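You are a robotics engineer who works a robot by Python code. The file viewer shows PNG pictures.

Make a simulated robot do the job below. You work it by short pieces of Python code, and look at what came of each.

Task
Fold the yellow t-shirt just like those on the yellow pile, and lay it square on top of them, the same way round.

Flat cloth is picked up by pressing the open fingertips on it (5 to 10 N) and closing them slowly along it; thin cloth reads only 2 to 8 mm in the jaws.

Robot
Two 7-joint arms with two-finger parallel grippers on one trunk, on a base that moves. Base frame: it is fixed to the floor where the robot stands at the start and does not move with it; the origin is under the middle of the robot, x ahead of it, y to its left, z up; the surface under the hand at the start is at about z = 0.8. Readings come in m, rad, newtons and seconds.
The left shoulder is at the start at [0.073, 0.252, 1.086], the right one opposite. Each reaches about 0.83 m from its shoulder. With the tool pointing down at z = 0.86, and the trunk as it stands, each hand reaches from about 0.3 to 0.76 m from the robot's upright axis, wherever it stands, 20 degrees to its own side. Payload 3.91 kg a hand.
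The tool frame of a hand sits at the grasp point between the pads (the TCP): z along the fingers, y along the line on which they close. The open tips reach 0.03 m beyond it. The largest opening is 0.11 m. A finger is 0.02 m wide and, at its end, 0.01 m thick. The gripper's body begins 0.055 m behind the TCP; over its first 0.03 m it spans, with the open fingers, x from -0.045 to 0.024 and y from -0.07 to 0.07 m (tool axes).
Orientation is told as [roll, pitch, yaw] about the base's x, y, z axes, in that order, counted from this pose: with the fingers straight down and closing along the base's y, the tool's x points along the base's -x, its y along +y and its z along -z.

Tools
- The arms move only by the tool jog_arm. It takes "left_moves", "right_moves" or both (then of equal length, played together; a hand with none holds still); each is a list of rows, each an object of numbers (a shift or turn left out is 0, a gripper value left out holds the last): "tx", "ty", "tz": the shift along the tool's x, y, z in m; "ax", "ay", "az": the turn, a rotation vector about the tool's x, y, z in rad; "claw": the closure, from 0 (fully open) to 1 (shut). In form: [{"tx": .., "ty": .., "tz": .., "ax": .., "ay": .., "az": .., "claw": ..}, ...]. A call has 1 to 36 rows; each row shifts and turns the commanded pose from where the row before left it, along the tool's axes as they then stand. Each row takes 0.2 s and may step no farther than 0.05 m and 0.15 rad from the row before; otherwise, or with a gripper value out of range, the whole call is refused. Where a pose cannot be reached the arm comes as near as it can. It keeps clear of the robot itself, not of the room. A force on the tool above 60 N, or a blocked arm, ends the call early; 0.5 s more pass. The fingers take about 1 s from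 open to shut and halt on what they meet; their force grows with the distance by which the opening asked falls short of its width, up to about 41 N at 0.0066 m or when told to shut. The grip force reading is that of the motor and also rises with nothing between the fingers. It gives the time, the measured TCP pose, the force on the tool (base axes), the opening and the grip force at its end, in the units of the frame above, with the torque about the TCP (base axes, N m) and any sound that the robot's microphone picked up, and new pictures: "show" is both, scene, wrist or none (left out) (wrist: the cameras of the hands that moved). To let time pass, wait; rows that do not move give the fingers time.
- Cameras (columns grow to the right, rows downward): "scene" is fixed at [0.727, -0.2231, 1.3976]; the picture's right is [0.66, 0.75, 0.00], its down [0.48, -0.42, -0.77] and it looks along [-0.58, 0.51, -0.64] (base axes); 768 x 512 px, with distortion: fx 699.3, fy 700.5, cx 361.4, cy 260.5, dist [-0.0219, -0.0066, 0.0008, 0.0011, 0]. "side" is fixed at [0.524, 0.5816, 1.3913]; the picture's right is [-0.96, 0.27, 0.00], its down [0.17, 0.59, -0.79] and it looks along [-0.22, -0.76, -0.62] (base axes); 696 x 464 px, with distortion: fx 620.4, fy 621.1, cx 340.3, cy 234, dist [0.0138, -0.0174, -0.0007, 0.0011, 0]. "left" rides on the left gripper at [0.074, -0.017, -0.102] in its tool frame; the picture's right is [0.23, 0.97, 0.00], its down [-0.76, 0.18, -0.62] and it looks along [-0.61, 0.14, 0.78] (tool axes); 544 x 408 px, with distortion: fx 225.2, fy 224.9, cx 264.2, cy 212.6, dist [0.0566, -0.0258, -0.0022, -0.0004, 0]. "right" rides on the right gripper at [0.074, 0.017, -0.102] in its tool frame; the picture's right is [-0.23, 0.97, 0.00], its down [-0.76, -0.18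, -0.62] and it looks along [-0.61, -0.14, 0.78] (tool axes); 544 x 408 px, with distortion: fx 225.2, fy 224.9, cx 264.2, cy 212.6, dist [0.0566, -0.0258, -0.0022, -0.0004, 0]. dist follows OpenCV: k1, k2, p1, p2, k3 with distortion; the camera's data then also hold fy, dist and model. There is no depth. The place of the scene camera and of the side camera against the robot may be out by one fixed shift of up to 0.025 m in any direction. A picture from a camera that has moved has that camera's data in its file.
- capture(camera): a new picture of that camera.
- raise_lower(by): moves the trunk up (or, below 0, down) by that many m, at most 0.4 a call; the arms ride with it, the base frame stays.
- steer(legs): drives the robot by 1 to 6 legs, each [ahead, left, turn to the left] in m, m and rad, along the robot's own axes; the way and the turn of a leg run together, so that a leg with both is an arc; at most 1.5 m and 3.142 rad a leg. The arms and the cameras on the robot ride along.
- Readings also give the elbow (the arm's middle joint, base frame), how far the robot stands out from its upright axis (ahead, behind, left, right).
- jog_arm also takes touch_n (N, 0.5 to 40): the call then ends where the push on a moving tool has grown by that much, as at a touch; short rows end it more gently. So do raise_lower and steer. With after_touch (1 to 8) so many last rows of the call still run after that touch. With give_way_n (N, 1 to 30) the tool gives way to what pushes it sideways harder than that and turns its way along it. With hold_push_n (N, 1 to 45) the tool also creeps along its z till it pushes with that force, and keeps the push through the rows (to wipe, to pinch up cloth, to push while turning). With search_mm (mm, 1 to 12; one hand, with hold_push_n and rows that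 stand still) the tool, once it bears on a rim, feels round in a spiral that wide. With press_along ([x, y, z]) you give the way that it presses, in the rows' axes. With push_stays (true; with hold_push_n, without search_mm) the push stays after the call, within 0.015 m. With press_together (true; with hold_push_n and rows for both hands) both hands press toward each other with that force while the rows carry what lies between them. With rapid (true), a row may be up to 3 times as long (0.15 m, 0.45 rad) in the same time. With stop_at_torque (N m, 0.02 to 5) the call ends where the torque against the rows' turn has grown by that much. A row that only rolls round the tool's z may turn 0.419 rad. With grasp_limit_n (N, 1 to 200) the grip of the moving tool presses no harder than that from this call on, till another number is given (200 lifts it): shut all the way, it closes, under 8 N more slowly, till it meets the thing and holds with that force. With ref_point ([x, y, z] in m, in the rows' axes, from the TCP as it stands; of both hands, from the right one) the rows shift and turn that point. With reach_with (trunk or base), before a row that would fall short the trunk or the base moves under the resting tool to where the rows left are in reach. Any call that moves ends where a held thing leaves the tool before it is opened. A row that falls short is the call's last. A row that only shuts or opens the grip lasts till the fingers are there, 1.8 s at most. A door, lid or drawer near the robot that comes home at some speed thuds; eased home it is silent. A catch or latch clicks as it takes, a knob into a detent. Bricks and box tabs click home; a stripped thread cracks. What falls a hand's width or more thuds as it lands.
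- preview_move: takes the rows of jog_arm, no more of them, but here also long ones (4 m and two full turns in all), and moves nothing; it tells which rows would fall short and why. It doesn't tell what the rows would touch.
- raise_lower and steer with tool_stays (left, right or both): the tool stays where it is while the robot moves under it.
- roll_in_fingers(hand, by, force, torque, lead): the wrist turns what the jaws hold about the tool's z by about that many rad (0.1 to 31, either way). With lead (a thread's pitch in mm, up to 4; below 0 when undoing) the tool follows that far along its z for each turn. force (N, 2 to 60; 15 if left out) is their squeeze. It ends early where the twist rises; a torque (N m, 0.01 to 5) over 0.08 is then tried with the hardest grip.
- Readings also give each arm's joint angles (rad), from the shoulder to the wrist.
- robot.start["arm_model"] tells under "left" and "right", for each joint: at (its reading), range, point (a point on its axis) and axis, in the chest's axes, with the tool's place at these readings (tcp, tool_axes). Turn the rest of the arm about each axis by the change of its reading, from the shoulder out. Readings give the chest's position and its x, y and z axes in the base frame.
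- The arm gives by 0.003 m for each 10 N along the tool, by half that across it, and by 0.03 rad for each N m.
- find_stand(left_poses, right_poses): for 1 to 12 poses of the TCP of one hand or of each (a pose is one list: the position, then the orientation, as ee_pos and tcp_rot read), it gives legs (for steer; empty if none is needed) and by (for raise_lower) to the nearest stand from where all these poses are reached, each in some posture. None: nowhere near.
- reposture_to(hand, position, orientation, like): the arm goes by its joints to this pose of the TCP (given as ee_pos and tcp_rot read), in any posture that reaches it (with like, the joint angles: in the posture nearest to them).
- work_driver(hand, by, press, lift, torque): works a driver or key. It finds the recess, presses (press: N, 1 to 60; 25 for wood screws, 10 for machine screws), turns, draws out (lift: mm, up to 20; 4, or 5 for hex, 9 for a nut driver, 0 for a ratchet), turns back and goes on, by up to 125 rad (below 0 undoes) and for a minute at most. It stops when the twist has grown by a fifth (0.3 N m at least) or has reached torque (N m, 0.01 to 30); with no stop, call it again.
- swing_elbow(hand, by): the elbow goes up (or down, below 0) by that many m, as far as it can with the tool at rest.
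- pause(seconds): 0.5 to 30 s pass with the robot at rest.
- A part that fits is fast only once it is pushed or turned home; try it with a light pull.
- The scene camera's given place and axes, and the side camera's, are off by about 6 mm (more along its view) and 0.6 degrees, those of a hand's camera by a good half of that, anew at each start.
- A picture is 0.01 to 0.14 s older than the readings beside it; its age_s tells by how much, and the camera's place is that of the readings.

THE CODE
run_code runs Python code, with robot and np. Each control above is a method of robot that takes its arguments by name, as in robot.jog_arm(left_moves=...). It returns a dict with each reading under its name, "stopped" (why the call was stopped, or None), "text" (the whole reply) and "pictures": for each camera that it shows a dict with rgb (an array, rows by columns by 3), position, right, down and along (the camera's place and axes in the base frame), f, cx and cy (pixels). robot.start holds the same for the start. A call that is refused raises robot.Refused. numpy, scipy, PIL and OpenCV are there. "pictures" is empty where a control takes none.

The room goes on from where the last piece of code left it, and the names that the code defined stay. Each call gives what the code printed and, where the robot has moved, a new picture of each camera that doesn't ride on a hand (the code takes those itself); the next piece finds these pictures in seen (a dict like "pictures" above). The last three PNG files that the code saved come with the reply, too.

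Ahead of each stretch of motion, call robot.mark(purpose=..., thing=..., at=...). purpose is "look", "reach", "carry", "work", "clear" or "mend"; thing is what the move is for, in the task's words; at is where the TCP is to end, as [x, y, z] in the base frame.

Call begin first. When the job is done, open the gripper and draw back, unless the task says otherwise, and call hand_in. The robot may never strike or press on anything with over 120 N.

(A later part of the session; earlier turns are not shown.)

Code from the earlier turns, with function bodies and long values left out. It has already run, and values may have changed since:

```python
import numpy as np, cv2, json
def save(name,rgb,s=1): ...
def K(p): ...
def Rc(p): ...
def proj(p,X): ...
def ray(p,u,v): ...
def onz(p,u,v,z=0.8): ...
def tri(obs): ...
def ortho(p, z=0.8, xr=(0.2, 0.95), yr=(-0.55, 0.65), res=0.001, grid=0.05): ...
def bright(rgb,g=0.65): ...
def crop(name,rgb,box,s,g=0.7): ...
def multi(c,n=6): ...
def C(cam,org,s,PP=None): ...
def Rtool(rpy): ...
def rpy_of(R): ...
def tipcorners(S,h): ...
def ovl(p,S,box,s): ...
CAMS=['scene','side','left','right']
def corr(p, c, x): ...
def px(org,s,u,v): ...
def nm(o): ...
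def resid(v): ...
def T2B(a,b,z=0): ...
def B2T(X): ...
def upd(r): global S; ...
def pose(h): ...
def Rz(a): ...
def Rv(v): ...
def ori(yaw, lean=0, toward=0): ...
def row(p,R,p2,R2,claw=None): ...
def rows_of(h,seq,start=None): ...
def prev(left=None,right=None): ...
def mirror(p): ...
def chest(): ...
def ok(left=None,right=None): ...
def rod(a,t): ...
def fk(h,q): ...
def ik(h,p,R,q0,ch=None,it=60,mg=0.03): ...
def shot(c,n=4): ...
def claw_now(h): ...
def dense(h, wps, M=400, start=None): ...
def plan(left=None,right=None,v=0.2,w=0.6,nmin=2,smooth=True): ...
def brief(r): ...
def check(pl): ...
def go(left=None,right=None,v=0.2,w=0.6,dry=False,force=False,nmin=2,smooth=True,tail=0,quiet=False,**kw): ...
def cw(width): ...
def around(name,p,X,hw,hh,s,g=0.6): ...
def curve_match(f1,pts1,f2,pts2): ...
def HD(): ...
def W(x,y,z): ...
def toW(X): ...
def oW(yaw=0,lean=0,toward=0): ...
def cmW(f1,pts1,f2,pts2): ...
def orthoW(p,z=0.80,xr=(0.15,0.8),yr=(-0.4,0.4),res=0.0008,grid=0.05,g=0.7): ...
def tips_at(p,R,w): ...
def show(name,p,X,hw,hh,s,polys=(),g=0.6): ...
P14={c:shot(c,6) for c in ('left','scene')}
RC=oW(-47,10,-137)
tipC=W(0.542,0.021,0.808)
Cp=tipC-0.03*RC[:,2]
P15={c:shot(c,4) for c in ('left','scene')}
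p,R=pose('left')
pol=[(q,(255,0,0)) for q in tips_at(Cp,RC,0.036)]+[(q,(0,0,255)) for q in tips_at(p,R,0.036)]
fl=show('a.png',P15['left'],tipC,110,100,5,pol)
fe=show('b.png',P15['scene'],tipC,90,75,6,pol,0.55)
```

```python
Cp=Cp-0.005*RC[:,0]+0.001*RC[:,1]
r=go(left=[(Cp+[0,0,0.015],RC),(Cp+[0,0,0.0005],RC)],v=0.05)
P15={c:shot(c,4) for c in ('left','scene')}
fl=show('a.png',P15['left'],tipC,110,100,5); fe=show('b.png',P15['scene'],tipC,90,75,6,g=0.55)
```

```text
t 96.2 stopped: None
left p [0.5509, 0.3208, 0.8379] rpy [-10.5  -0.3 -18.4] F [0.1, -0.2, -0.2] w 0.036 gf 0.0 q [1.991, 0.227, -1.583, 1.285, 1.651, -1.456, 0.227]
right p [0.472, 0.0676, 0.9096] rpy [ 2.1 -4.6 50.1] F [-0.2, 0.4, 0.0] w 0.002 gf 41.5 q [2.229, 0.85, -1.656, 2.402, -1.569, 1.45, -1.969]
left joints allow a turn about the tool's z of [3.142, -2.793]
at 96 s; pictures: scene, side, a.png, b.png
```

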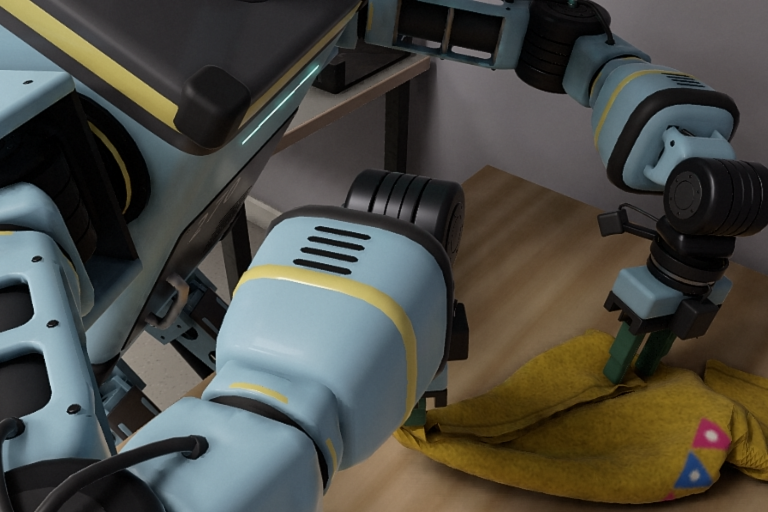

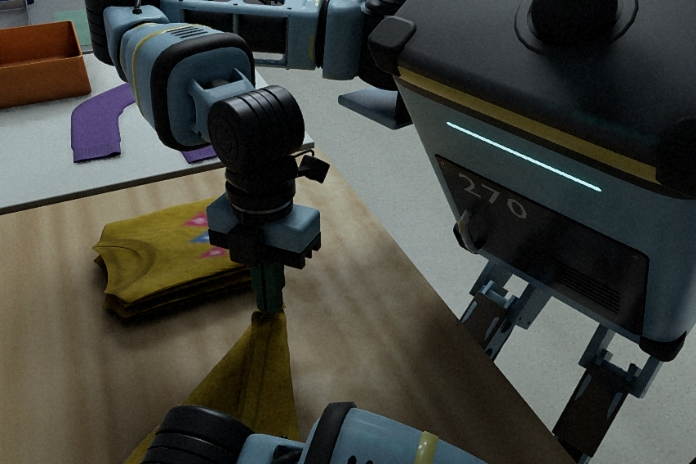

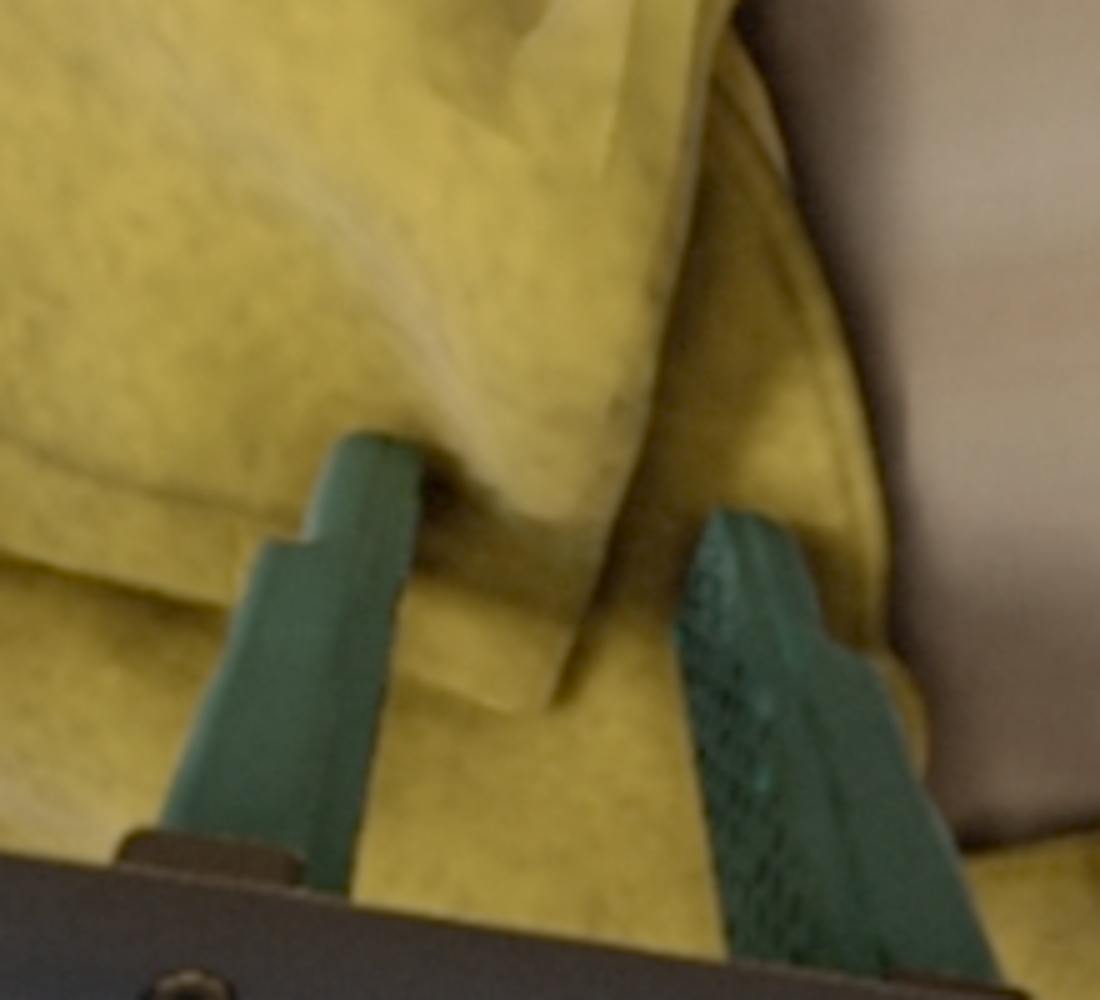

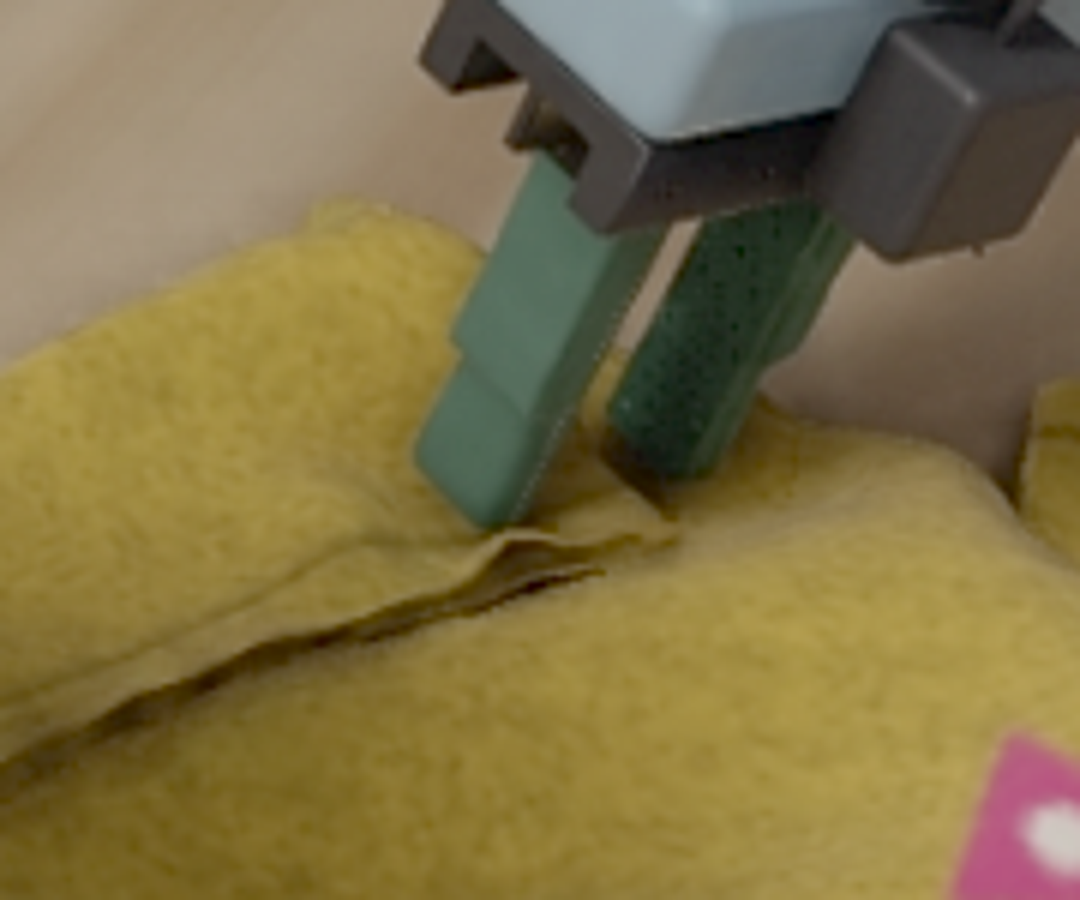

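```python
p,R=pose('left')
r=go(left=[(p-0.002*R[:,0]+[0,0,-0.002],R,cw(0.034)),(p-0.002*R[:,0]-0.002*R[:,1]+[0,0,-0.004],R,1.0)],v=0.03,tail=2)
robot.mark(purpose='work',thing='yellow t-shirt',at=list(W(0.52,0.06,0.91)))
r=go(left=[(W(0.525,0.05,0.90),oW(-40,12,-120))],v=0.1)
P16={c:shot(c,4) for c in ('left','scene')}
save('a.png',bright(P16['left']['rgb'],0.7),2); fe=show('b.png',P16['scene'],tipC,140,110,4,g=0.55)
```

```text
t 97.9 stopped: None
left p [0.5519, 0.3182, 0.8347] rpy [-10.4  -0.3 -18.5] F [0.4, -0.3, 0.5] w 0.0019 gf 39.4 q [1.986, 0.22, -1.583, 1.278, 1.644, -1.452, 0.225]
right p [0.4719, 0.0676, 0.9096] rpy [ 2.1 -4.6 50.1] F [-0.3, 0.3, 0.0] w 0.002 gf 41.0 q [2.229, 0.85, -1.656, 2.402, -1.569, 1.45, -1.969]
left joints allow a turn about the tool's z of [3.142, -2.793]
t 99.6 stopped: None
left p [0.515, 0.334, 0.8994] rpy [-11.8  -1.8 -11.7] F [0.1, -0.6, -0.4] w 0.0019 gf 39.0 q [2.054, 0.384, -1.501, 1.525, 1.693, -1.504, 0.433]
right p [0.472, 0.0676, 0.9096] rpy [ 2.1 -4.5 50.1] F [-0.1, 0.5, -0.1] w 0.002 gf 40.7 q [2.229, 0.85, -1.656, 2.402, -1.569, 1.45, -1.969]
left joints allow a turn about the tool's z of [3.316, -2.618]
at 100 s; pictures: scene, side, a.png, b.png
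```

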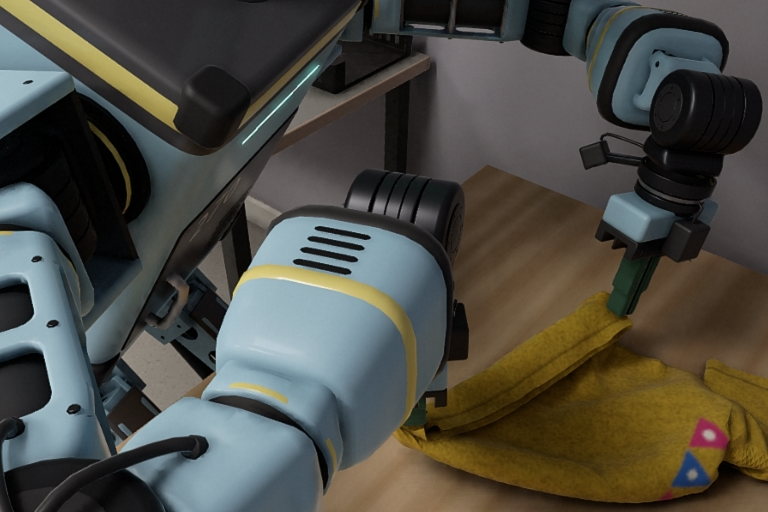

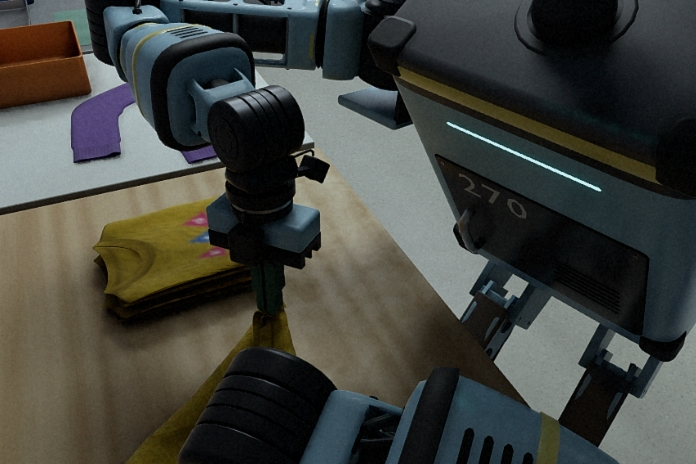

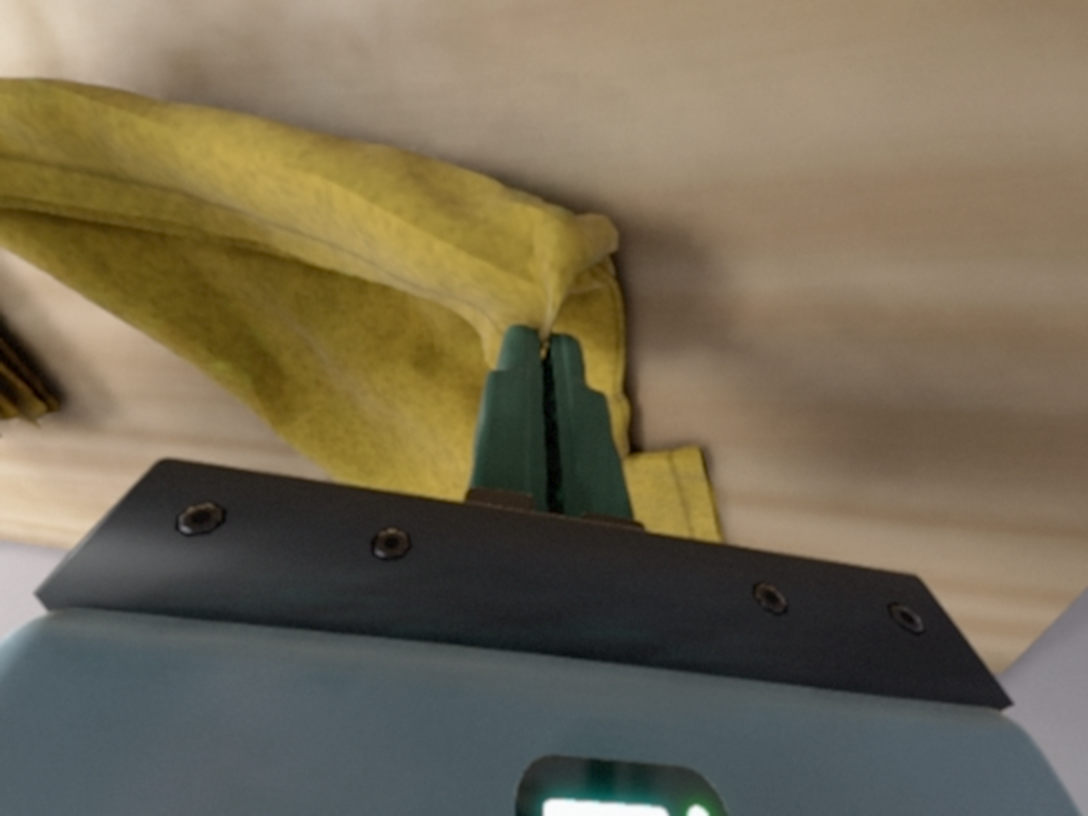

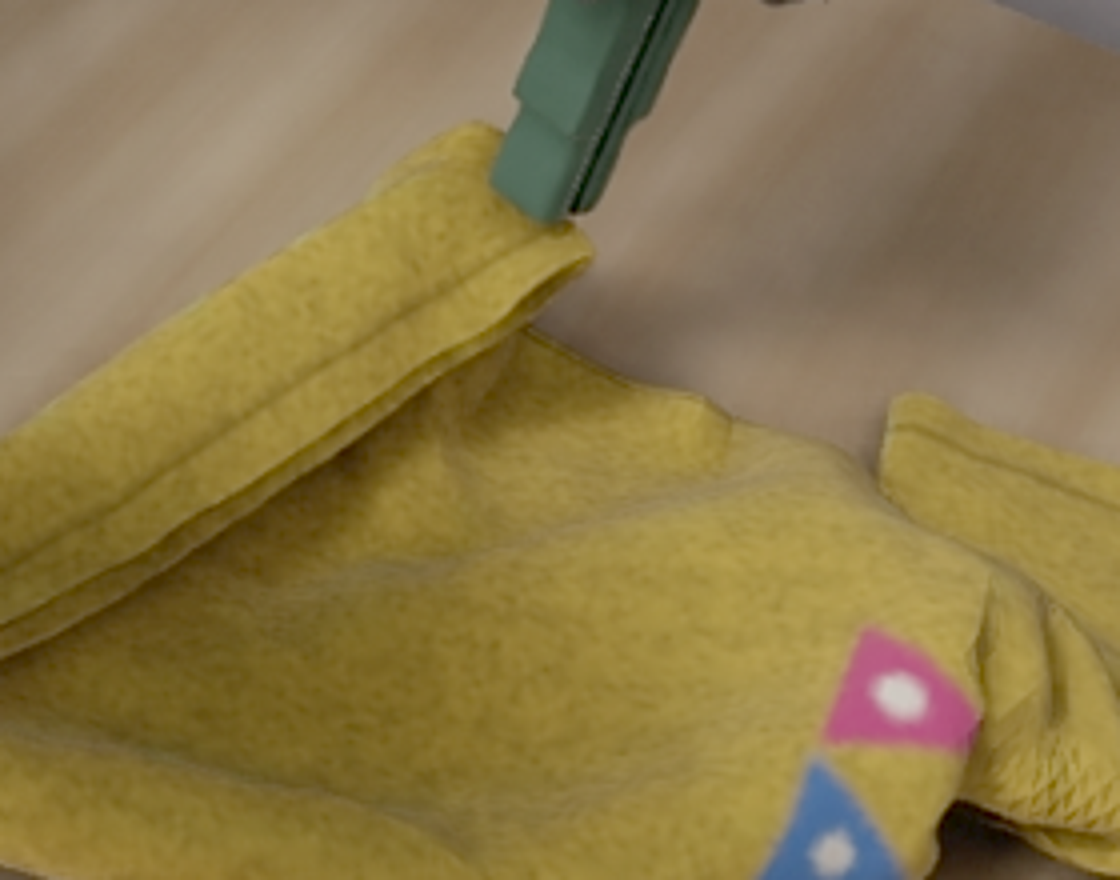

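```python
def tipW(h,d=0.03):
    p,R=pose(h); return toW(p+d*R[:,2])
def TW(x,y,z,R,c=None,d=0.03): return (W(x,y,z)-d*R[:,2],R,c)
print(tipW('left'),tipW('right'),np.linalg.norm(tipW('left')-tipW('right')))
def pair(cx,cy,z,ang,dist):
    u=np.array([np.cos(np.radians(ang)),np.sin(np.radians(ang))])*dist/2
    return (cx+u[0],cy+u[1],z),(cx-u[0],cy-u[1],z)
L=[];Rr=[]
for (cx,cy,z,ang,dist),ol,orr in[((0.46,-0.02,0.98,70,0.255),oW(-30,28,-80),oW(22,22,55)),((0.47,0.01,1.13,87,0.255),oW(-25,48,-60),oW(25,45,55)),((0.44,0.02,1.30,90,0.255),oW(-28,65,-55),oW(28,65,55))]:
    a,b=pair(cx,cy,z,ang,dist); L.append(TW(*a,ol)); Rr.append(TW(*b,orr))
pl=go(left=L,right=Rr,v=0.18,dry=True)
print([round(np.linalg.norm((a[0]+0.03*a[1][:,2])-(b[0]+0.03*b[1][:,2])),3) for a,b in zip(pl['left'][0],pl['right'][0])])
```

```text
[0.5217 0.0451 0.87  ] [ 0.3621 -0.1616  0.8797] 0.2612560437623966
rows 15 every row is in reach
[np.float64(0.26), np.float64(0.258), np.float64(0.257), np.float64(0.256), np.float64(0.254), np.float64(0.253), np.float64(0.253), np.float64(0.253), np.float64(0.255), np.float64(0.257), np.float64(0.258), np.float64(0.258), np.float64(0.258), np.float64(0.256), np.float64(0.255)]
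at 100 s; pictures: scene, side
```

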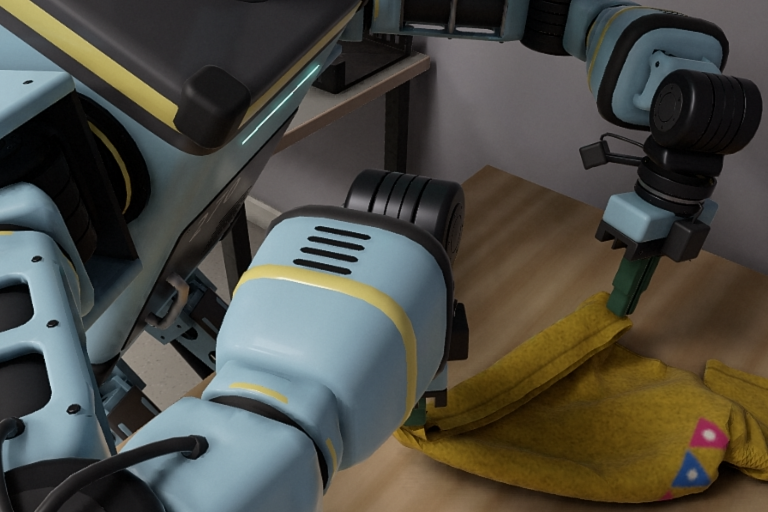

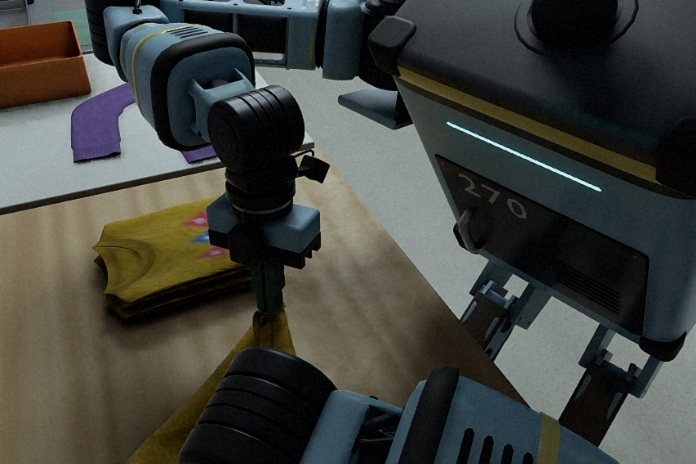

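```python
robot.mark(purpose='work',thing='yellow t-shirt',at=list(Rr[-1][0]))
r=go(left=L,right=Rr,v=0.18,tail=3)
P17={c:shot(c,1) for c in CAMS}
save('a.png',bright(P17['side']['rgb'],0.45),1.6); save('b.png',bright(P17['scene']['rgb'],0.6),1.5); save('c.png',np.hstack([bright(P17['left']['rgb'],0.7),bright(P17['right']['rgb'],0.7)]),1.2)
```

```text
t 103.5 stopped: None
left p [0.3685, 0.3905, 1.313] rpy [-44.8 -54.   24.2] F [0.4, -0.5, 0.1] w 0.0018 gf 38.8 q [2.457, 0.988, -0.906, 1.981, 1.918, -1.21, 0.778]
right p [0.511, 0.1268, 1.3133] rpy [ 44.1 -54.   33.2] F [0.3, 0.1, 0.1] w 0.002 gf 41.2 q [2.578, 0.929, -1.056, 1.995, -1.257, 1.129, -2.281]
left joints allow a turn about the tool's z of [3.84, -2.269]
right joints allow a turn about the tool's z of [5.411, -0.698]
at 105 s; pictures: scene, side, a.png, b.png, c.png
```

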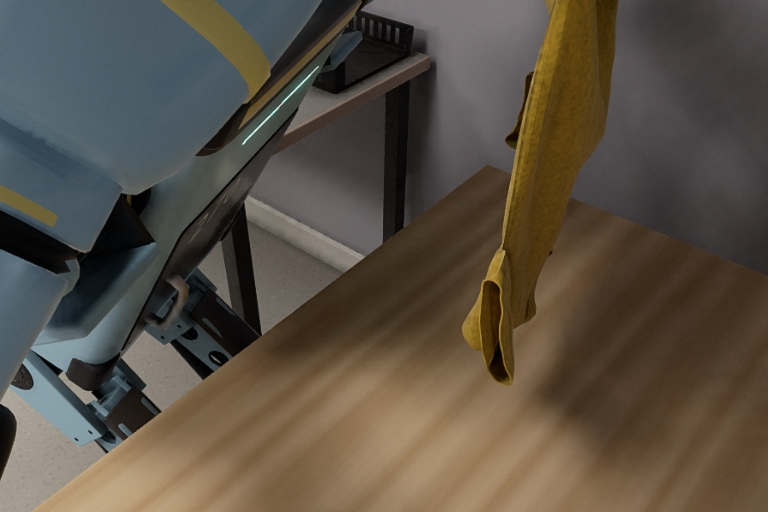

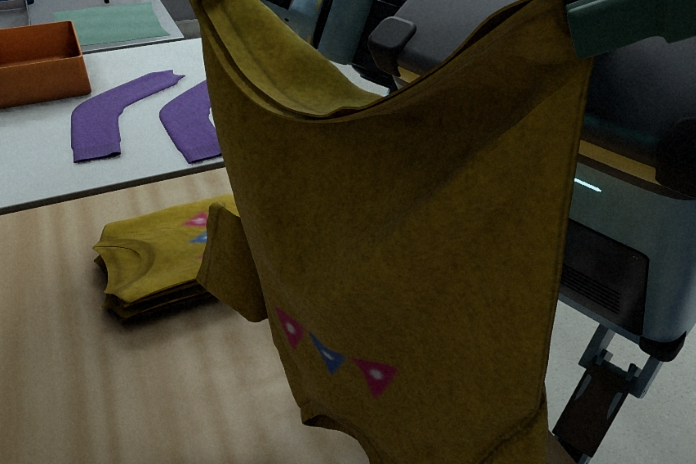

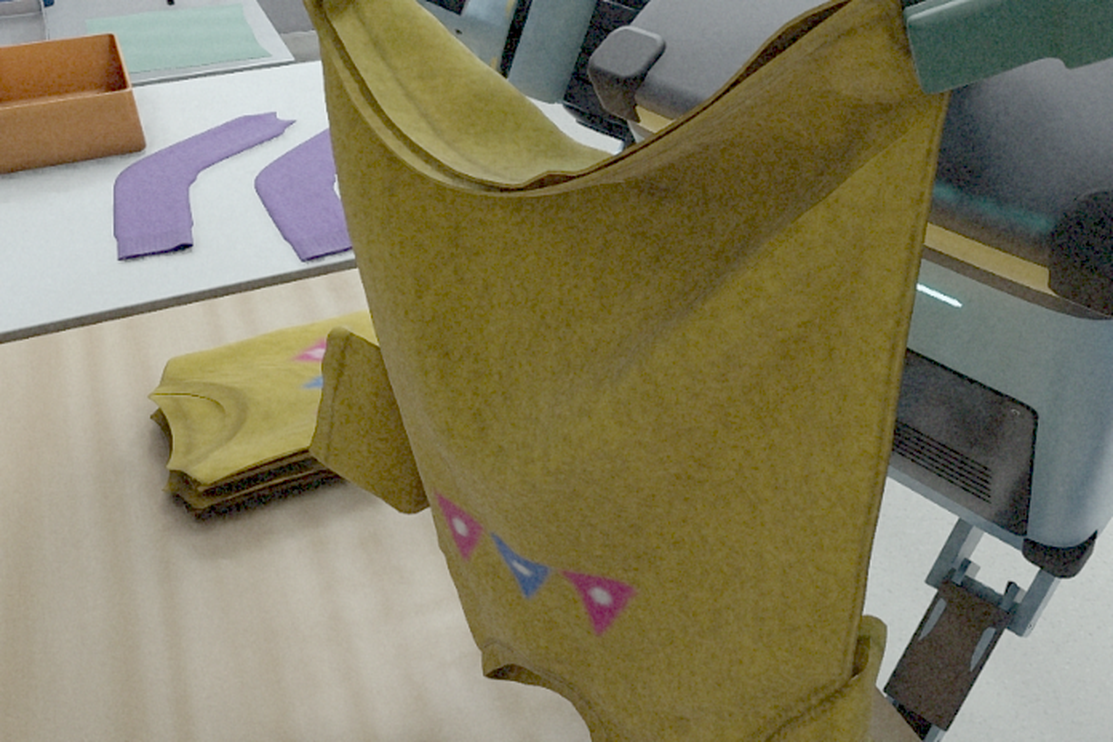

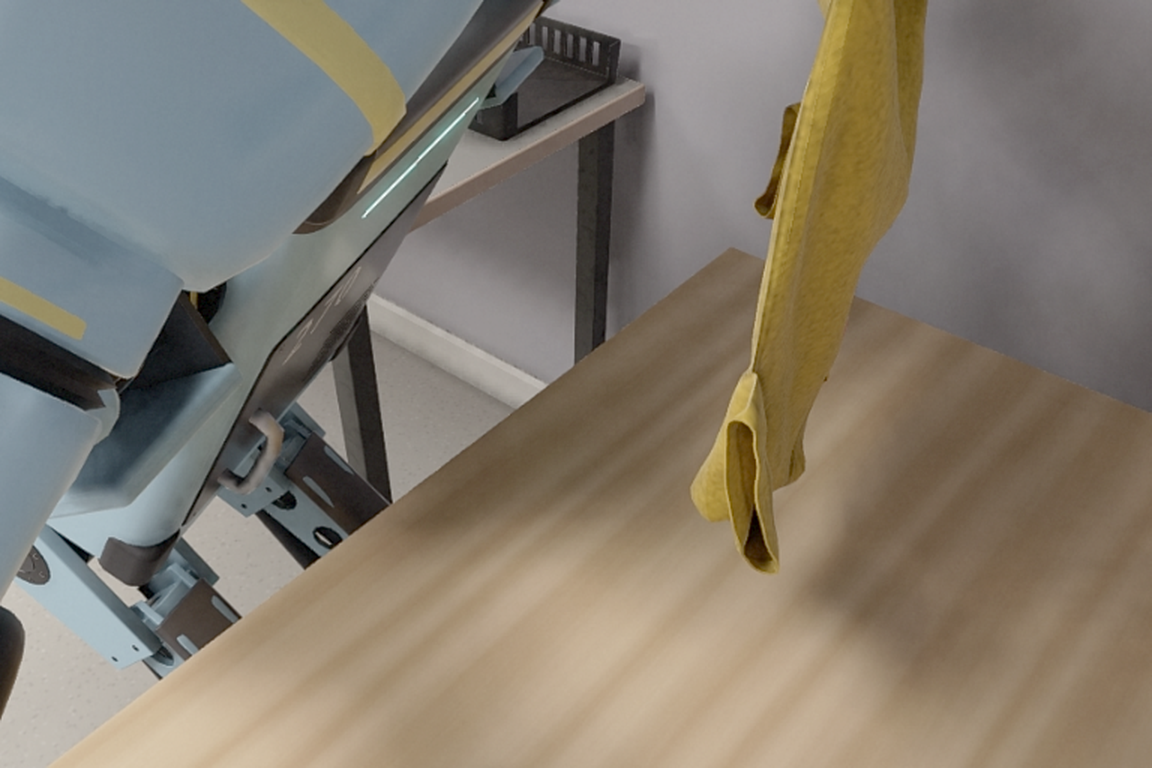

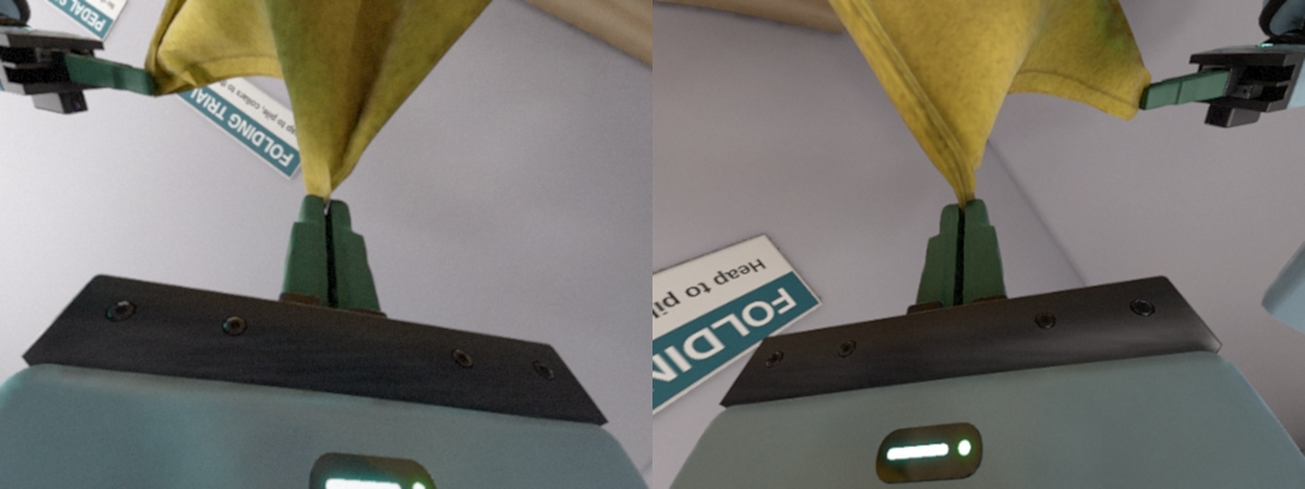

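```python
P17={c:shot(c,1) for c in CAMS}
crop('a.png',P17['scene']['rgb'],(440,0,640,400),2.8,0.55); crop('b.png',P17['side']['rgb'],(180,0,600,464),2.4,0.45)
save('c.png',np.hstack([bright(P17['left']['rgb'][:200],0.7),bright(P17['right']['rgb'][:200],0.7)]),1.3)
def onxW(p,u,v,x):
    o=toW(p['position']); d=toW(p['position']+ray(p,u,v))-o; return o+d*(x-o[0])/d[0]
for uv in[(325,118),(303,422),(197,283),(210,205),(262,318),(245,230),(545,392),(327,354)]:
    print(uv,[onxW(P17['side'],*uv,x) for x in(0.42,0.44,0.48)])
```

```text
(325, 118) [array([ 0.42  , -0.0005,  1.1969]), array([0.44  , 0.0211, 1.2119]), array([0.48  , 0.0643, 1.2421])]
(303, 422) [array([ 0.42  , -0.0332,  0.8525]), array([ 0.44  , -0.0088,  0.8966]), array([0.48  , 0.0399, 0.9848])]
(197, 283) [array([ 0.42  , -0.203 ,  0.9249]), array([ 0.44  , -0.1643,  0.9629]), array([ 0.48  , -0.087 ,  1.0389])]
(210, 205) [array([ 0.42  , -0.1534,  1.0524]), array([ 0.44  , -0.1189,  1.0797]), array([ 0.48  , -0.0499,  1.1342])]
(262, 318) [array([ 0.42  , -0.0877,  0.9572]), array([ 0.44  , -0.0588,  0.9925]), array([ 0.48  , -0.0009,  1.0631])]
(245, 230) [array([ 0.42  , -0.1013,  1.0532]), array([ 0.44  , -0.0712,  1.0804]), array([ 0.48  , -0.011 ,  1.1348])]
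(545, 392) [array([0.42  , 0.179 , 1.0967]), array([0.44  , 0.1855, 1.1202]), array([0.48  , 0.1984, 1.1673])]
(327, 354) [array([0.42  , 0.0015, 0.981 ]), array([0.44  , 0.023 , 1.0143]), array([0.48  , 0.0658, 1.0809])]
at 107 s; pictures: a.png, b.png, c.png
```

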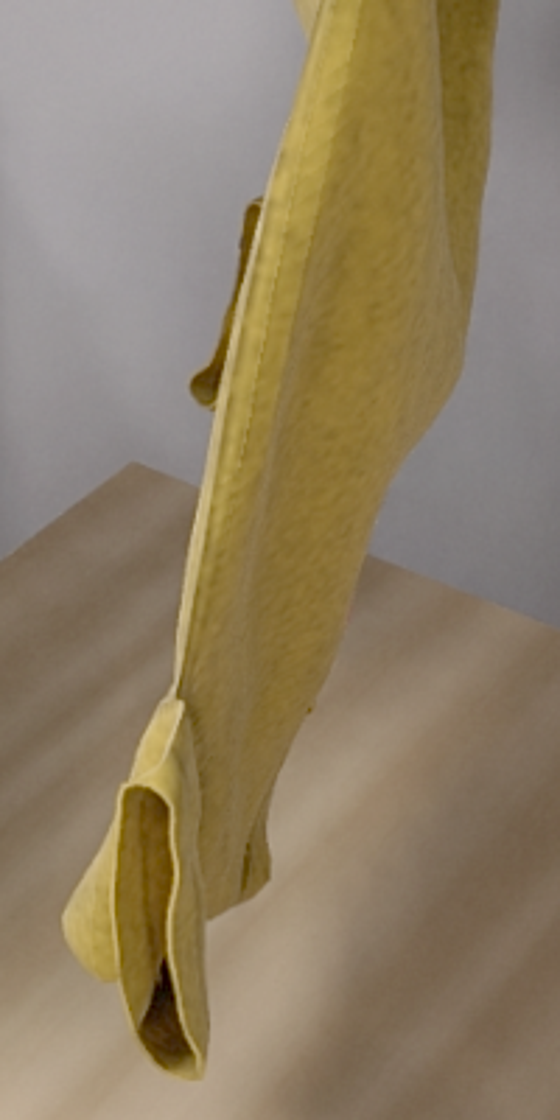

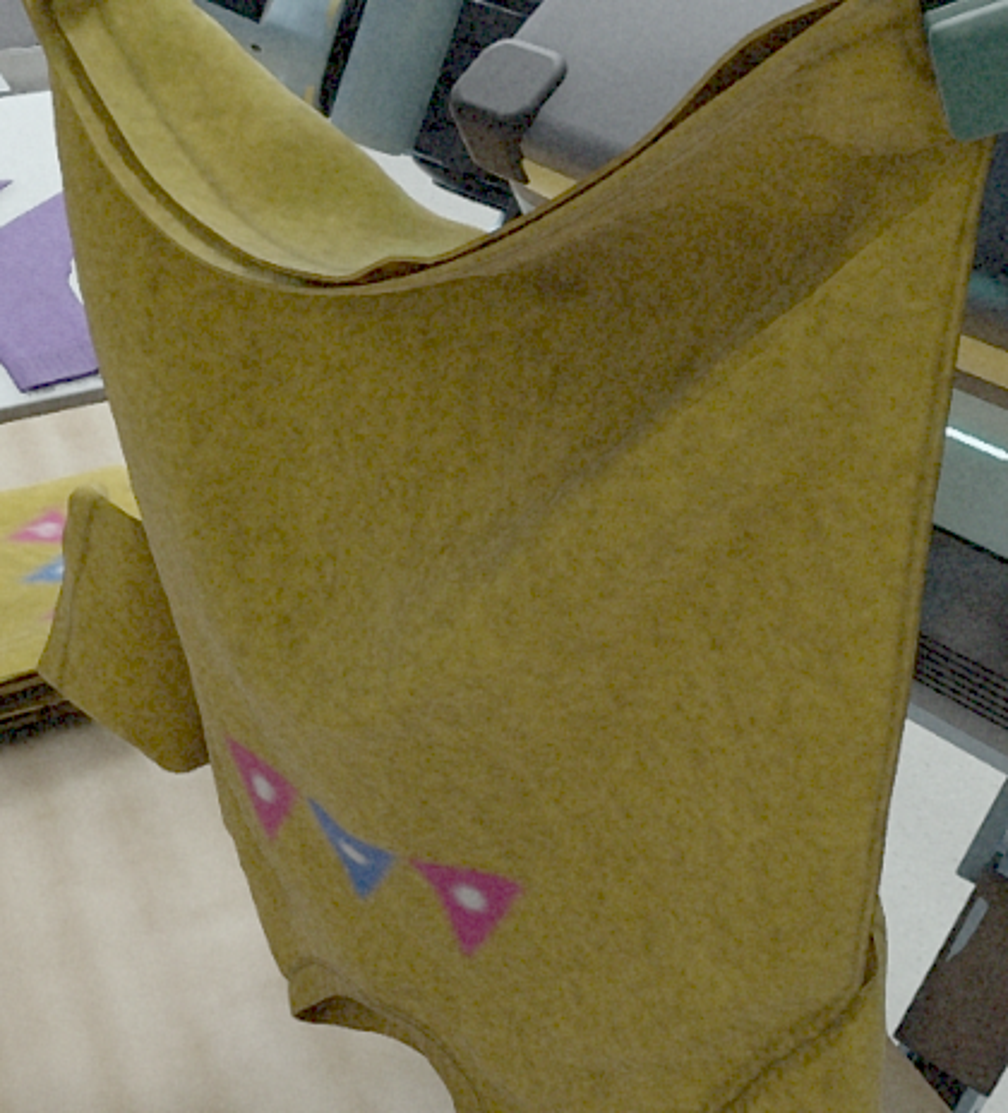

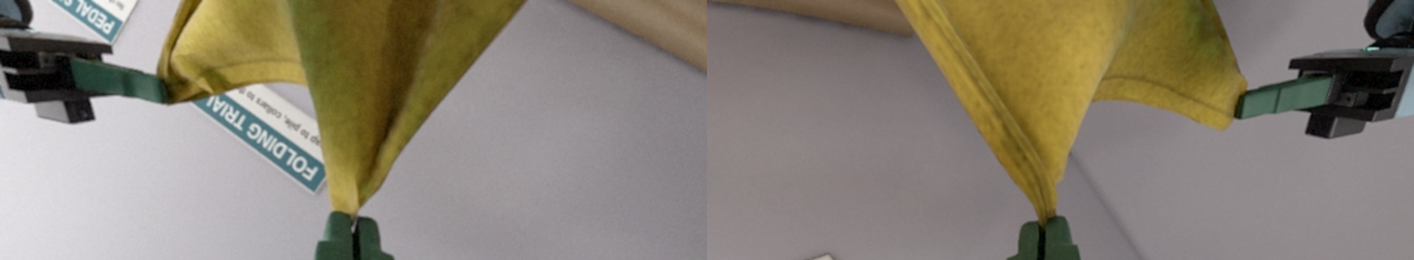

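```python
a,b=pair(0.43,0.02,1.285,90,0.297)
r=go(left=[TW(*a,oW(-30,65,-60))],right=[TW(*b,oW(30,65,60))],v=0.03,w=0.1,touch_n=2.5)
print(tipW('left'),tipW('right'),np.linalg.norm(tipW('left')-tipW('right')))
P17={c:shot(c,1) for c in CAMS}
save('b.png',bright(P17['side']['rgb'],0.45),1.6)
save('c.png',np.hstack([bright(P17['left']['rgb'][:200],0.7),bright(P17['right']['rgb'][:200],0.7)]),1.3)
```

```text
t 109.1 stopped: None
left p [0.3524, 0.4065, 1.2977] rpy [-46.5 -51.7  22.2] F [0.1, -0.2, -0.3] w 0.0018 gf 38.9 q [2.381, 1.061, -0.859, 1.986, 2.033, -1.211, 0.681]
right p [0.5152, 0.1047, 1.2977] rpy [ 47.3 -51.7  34.5] F [-0.5, -0.1, -0.2] w 0.002 gf 41.4 q [2.494, 1.012, -1.005, 2.016, -1.14, 1.114, -2.384]
left joints allow a turn about the tool's z of [3.84, -2.443]
right joints allow a turn about the tool's z of [5.411, -0.698]
[0.4301 0.1681 1.2849] [ 0.4295 -0.1278  1.2851] 0.2958868036641912
at 111 s; pictures: scene, side, b.png, c.png
```

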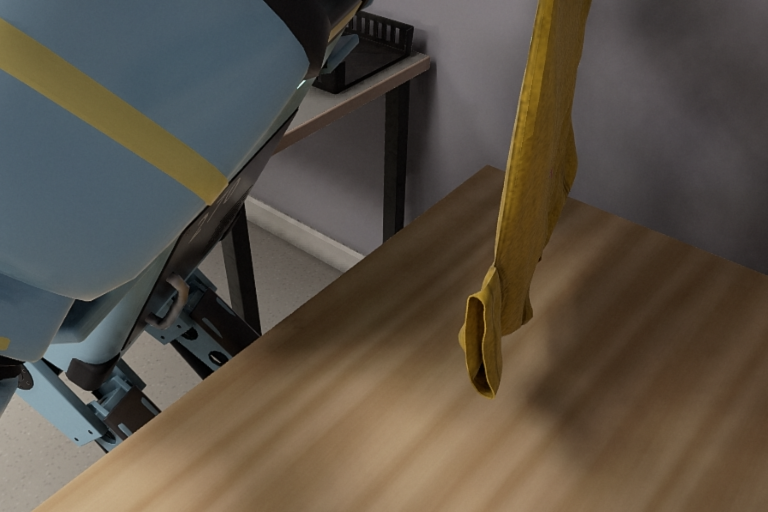

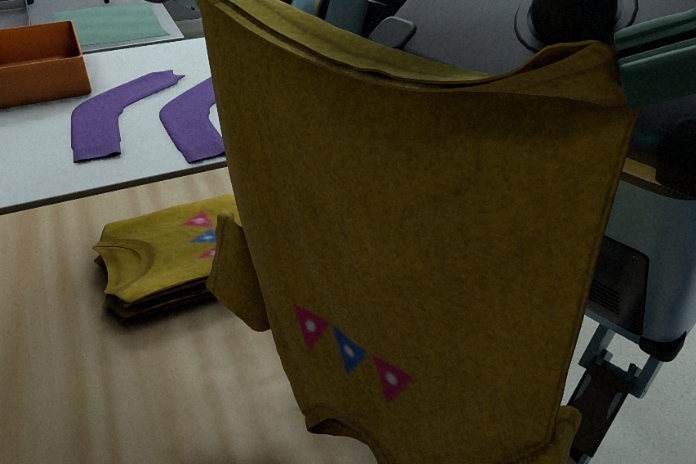

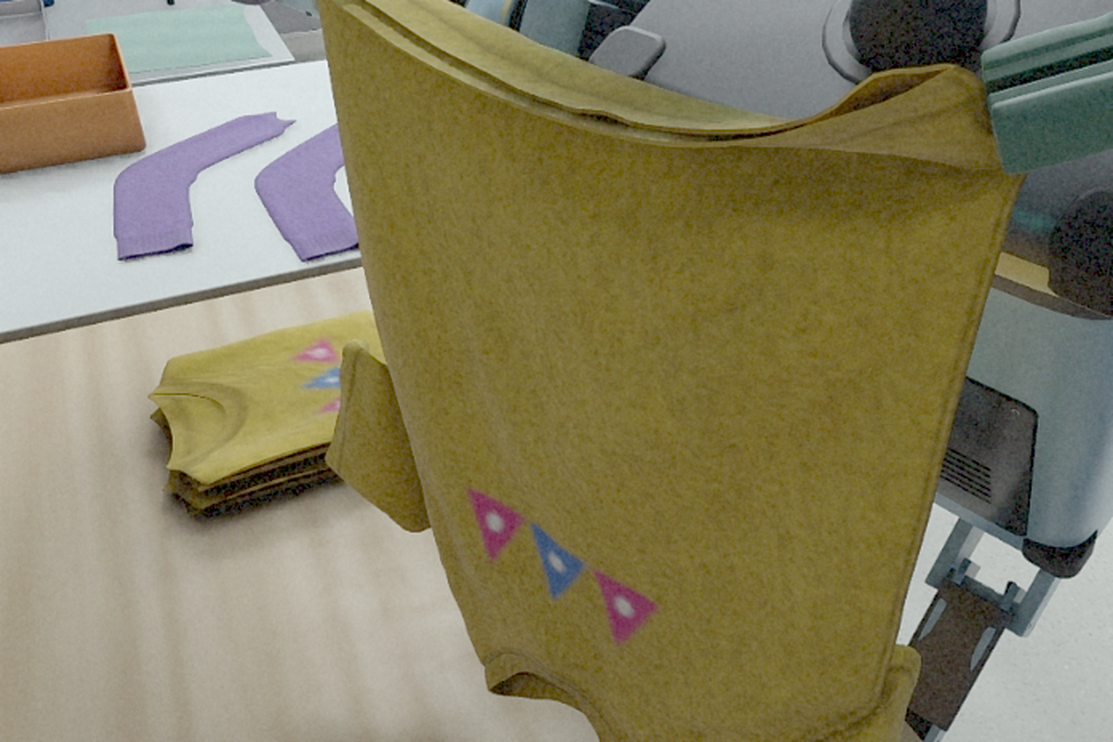

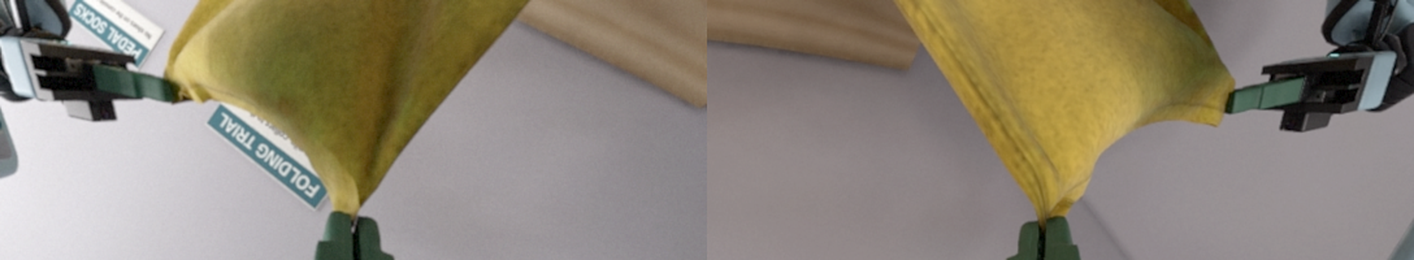

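```python
L=[];Rr=[]
for (cx,z),(yw,ln,tw) in[((0.32,1.245),(35,65,72)),((0.37,1.16),(30,60,68)),((0.53,1.015),(18,52,62)),((0.66,0.885),(5,45,56)),((0.705,0.822),(0,42,55))]:
    a,b=pair(cx,0.02,z,90,0.303); L.append(TW(*a,oW(-yw,ln,-tw))); Rr.append(TW(*b,oW(yw,ln,tw)))
pl=go(left=L,right=Rr,v=0.15,dry=True)
print([round(float(np.linalg.norm((a[0]+0.03*a[1][:,2])-(b[0]+0.03*b[1][:,2]))),3) for a,b in zip(pl['left'][0],pl['right'][0])])
bad,_=check(pl)
if not bad:
    robot.mark(purpose='work',thing='yellow t-shirt',at=list(Rr[-1][0]))
    r=go(left=L,right=Rr,v=0.15)
    P18={c:shot(c,3) for c in CAMS}
    save('c.png',np.hstack([bright(P18['left']['rgb'],0.7),bright(P18['right']['rgb'],0.7)]),1.3)
```

```text
rows 25 every row is in reach
[0.297, 0.3, 0.302, 0.303, 0.303, 0.303, 0.303, 0.303, 0.303, 0.303, 0.303, 0.303, 0.303, 0.303, 0.303, 0.303, 0.303, 0.303, 0.303, 0.303, 0.303, 0.303, 0.303, 0.303, 0.303]
t 116.0 stopped: None
left p [0.5979, 0.5347, 0.844] rpy [-36.5 -22.6  35.6] F [-0.2, 0.0, -0.4] w 0.0016 gf 38.2 q [1.775, 0.63, -1.297, 1.204, 1.662, -0.888, 0.4]
right p [0.7596, 0.2385, 0.8435] rpy [ 36.5 -22.7  20.8] F [-0.7, -0.2, -0.4] w 0.002 gf 41.2 q [1.852, 0.585, -1.44, 1.216, -1.459, 0.801, -2.649]
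left joints allow a turn about the tool's z of [3.316, -2.618]
right joints allow a turn about the tool's z of [6.283, -0.349]
at 116 s; pictures: scene, side, c.png
```

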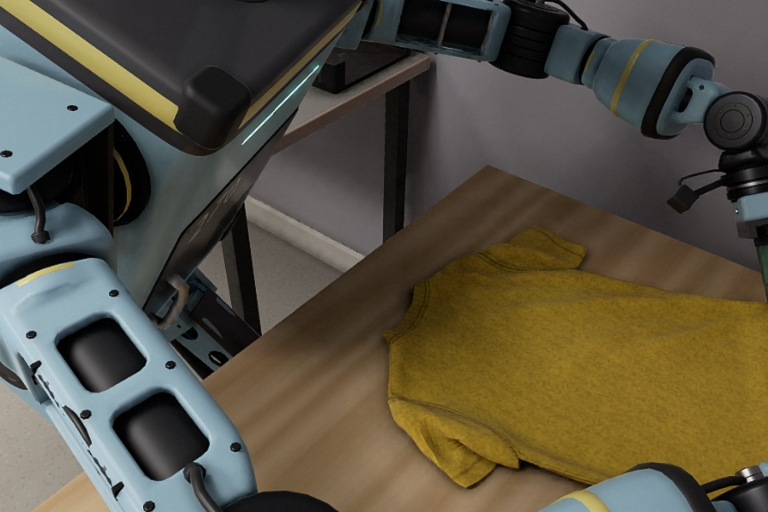

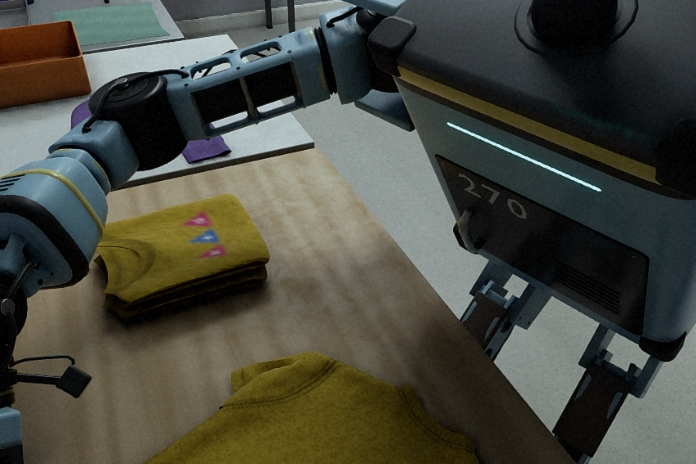

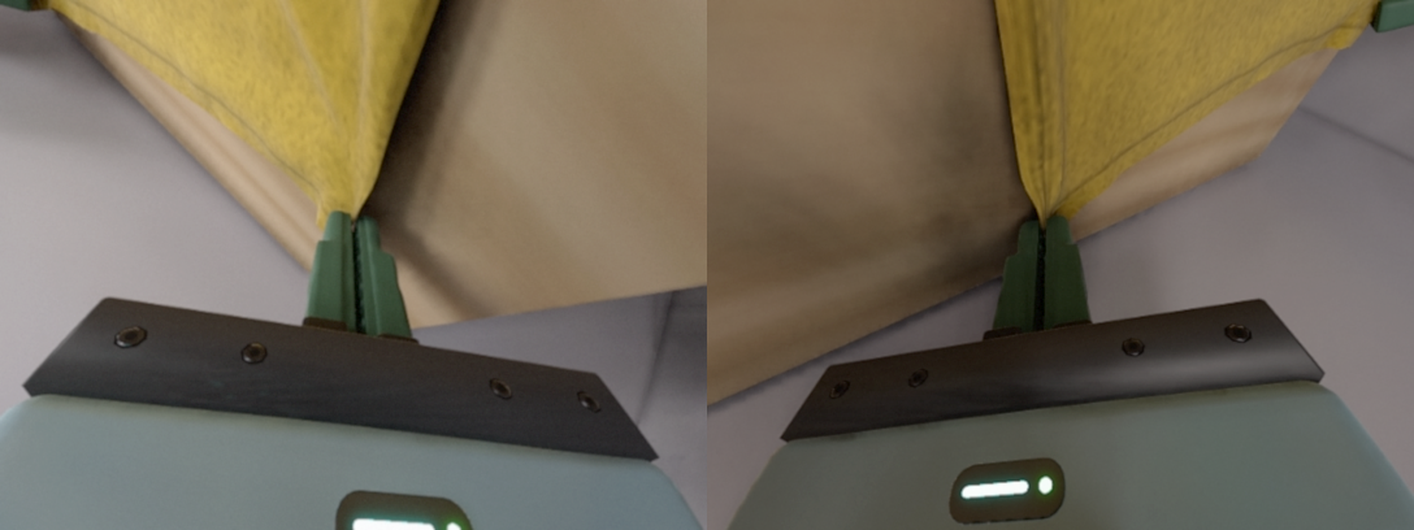

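```python
P18={c:shot(c,6) for c in ('scene','side')}
save('a.png',orthoW(P18['scene'],0.802,(0.22,0.76),(-0.28,0.34),0.00052,0.05,0.6))
save('b.png',orthoW(P18['side'],0.802,(0.22,0.6),(-0.4,0.05),0.0005,0.05,0.5))
a=crop(None,P18['scene']['rgb'],(370,380,550,500),5,0.55); b=crop(None,P18['scene']['rgb'],(430,210,610,290),5,0.55); c=crop(None,P18['side']['rgb'],(200,335,380,425),5,0.45)
save('c.png',np.vstack([a,b,c]))
```

```text
at 116 s; pictures: a.png, b.png, c.png
```

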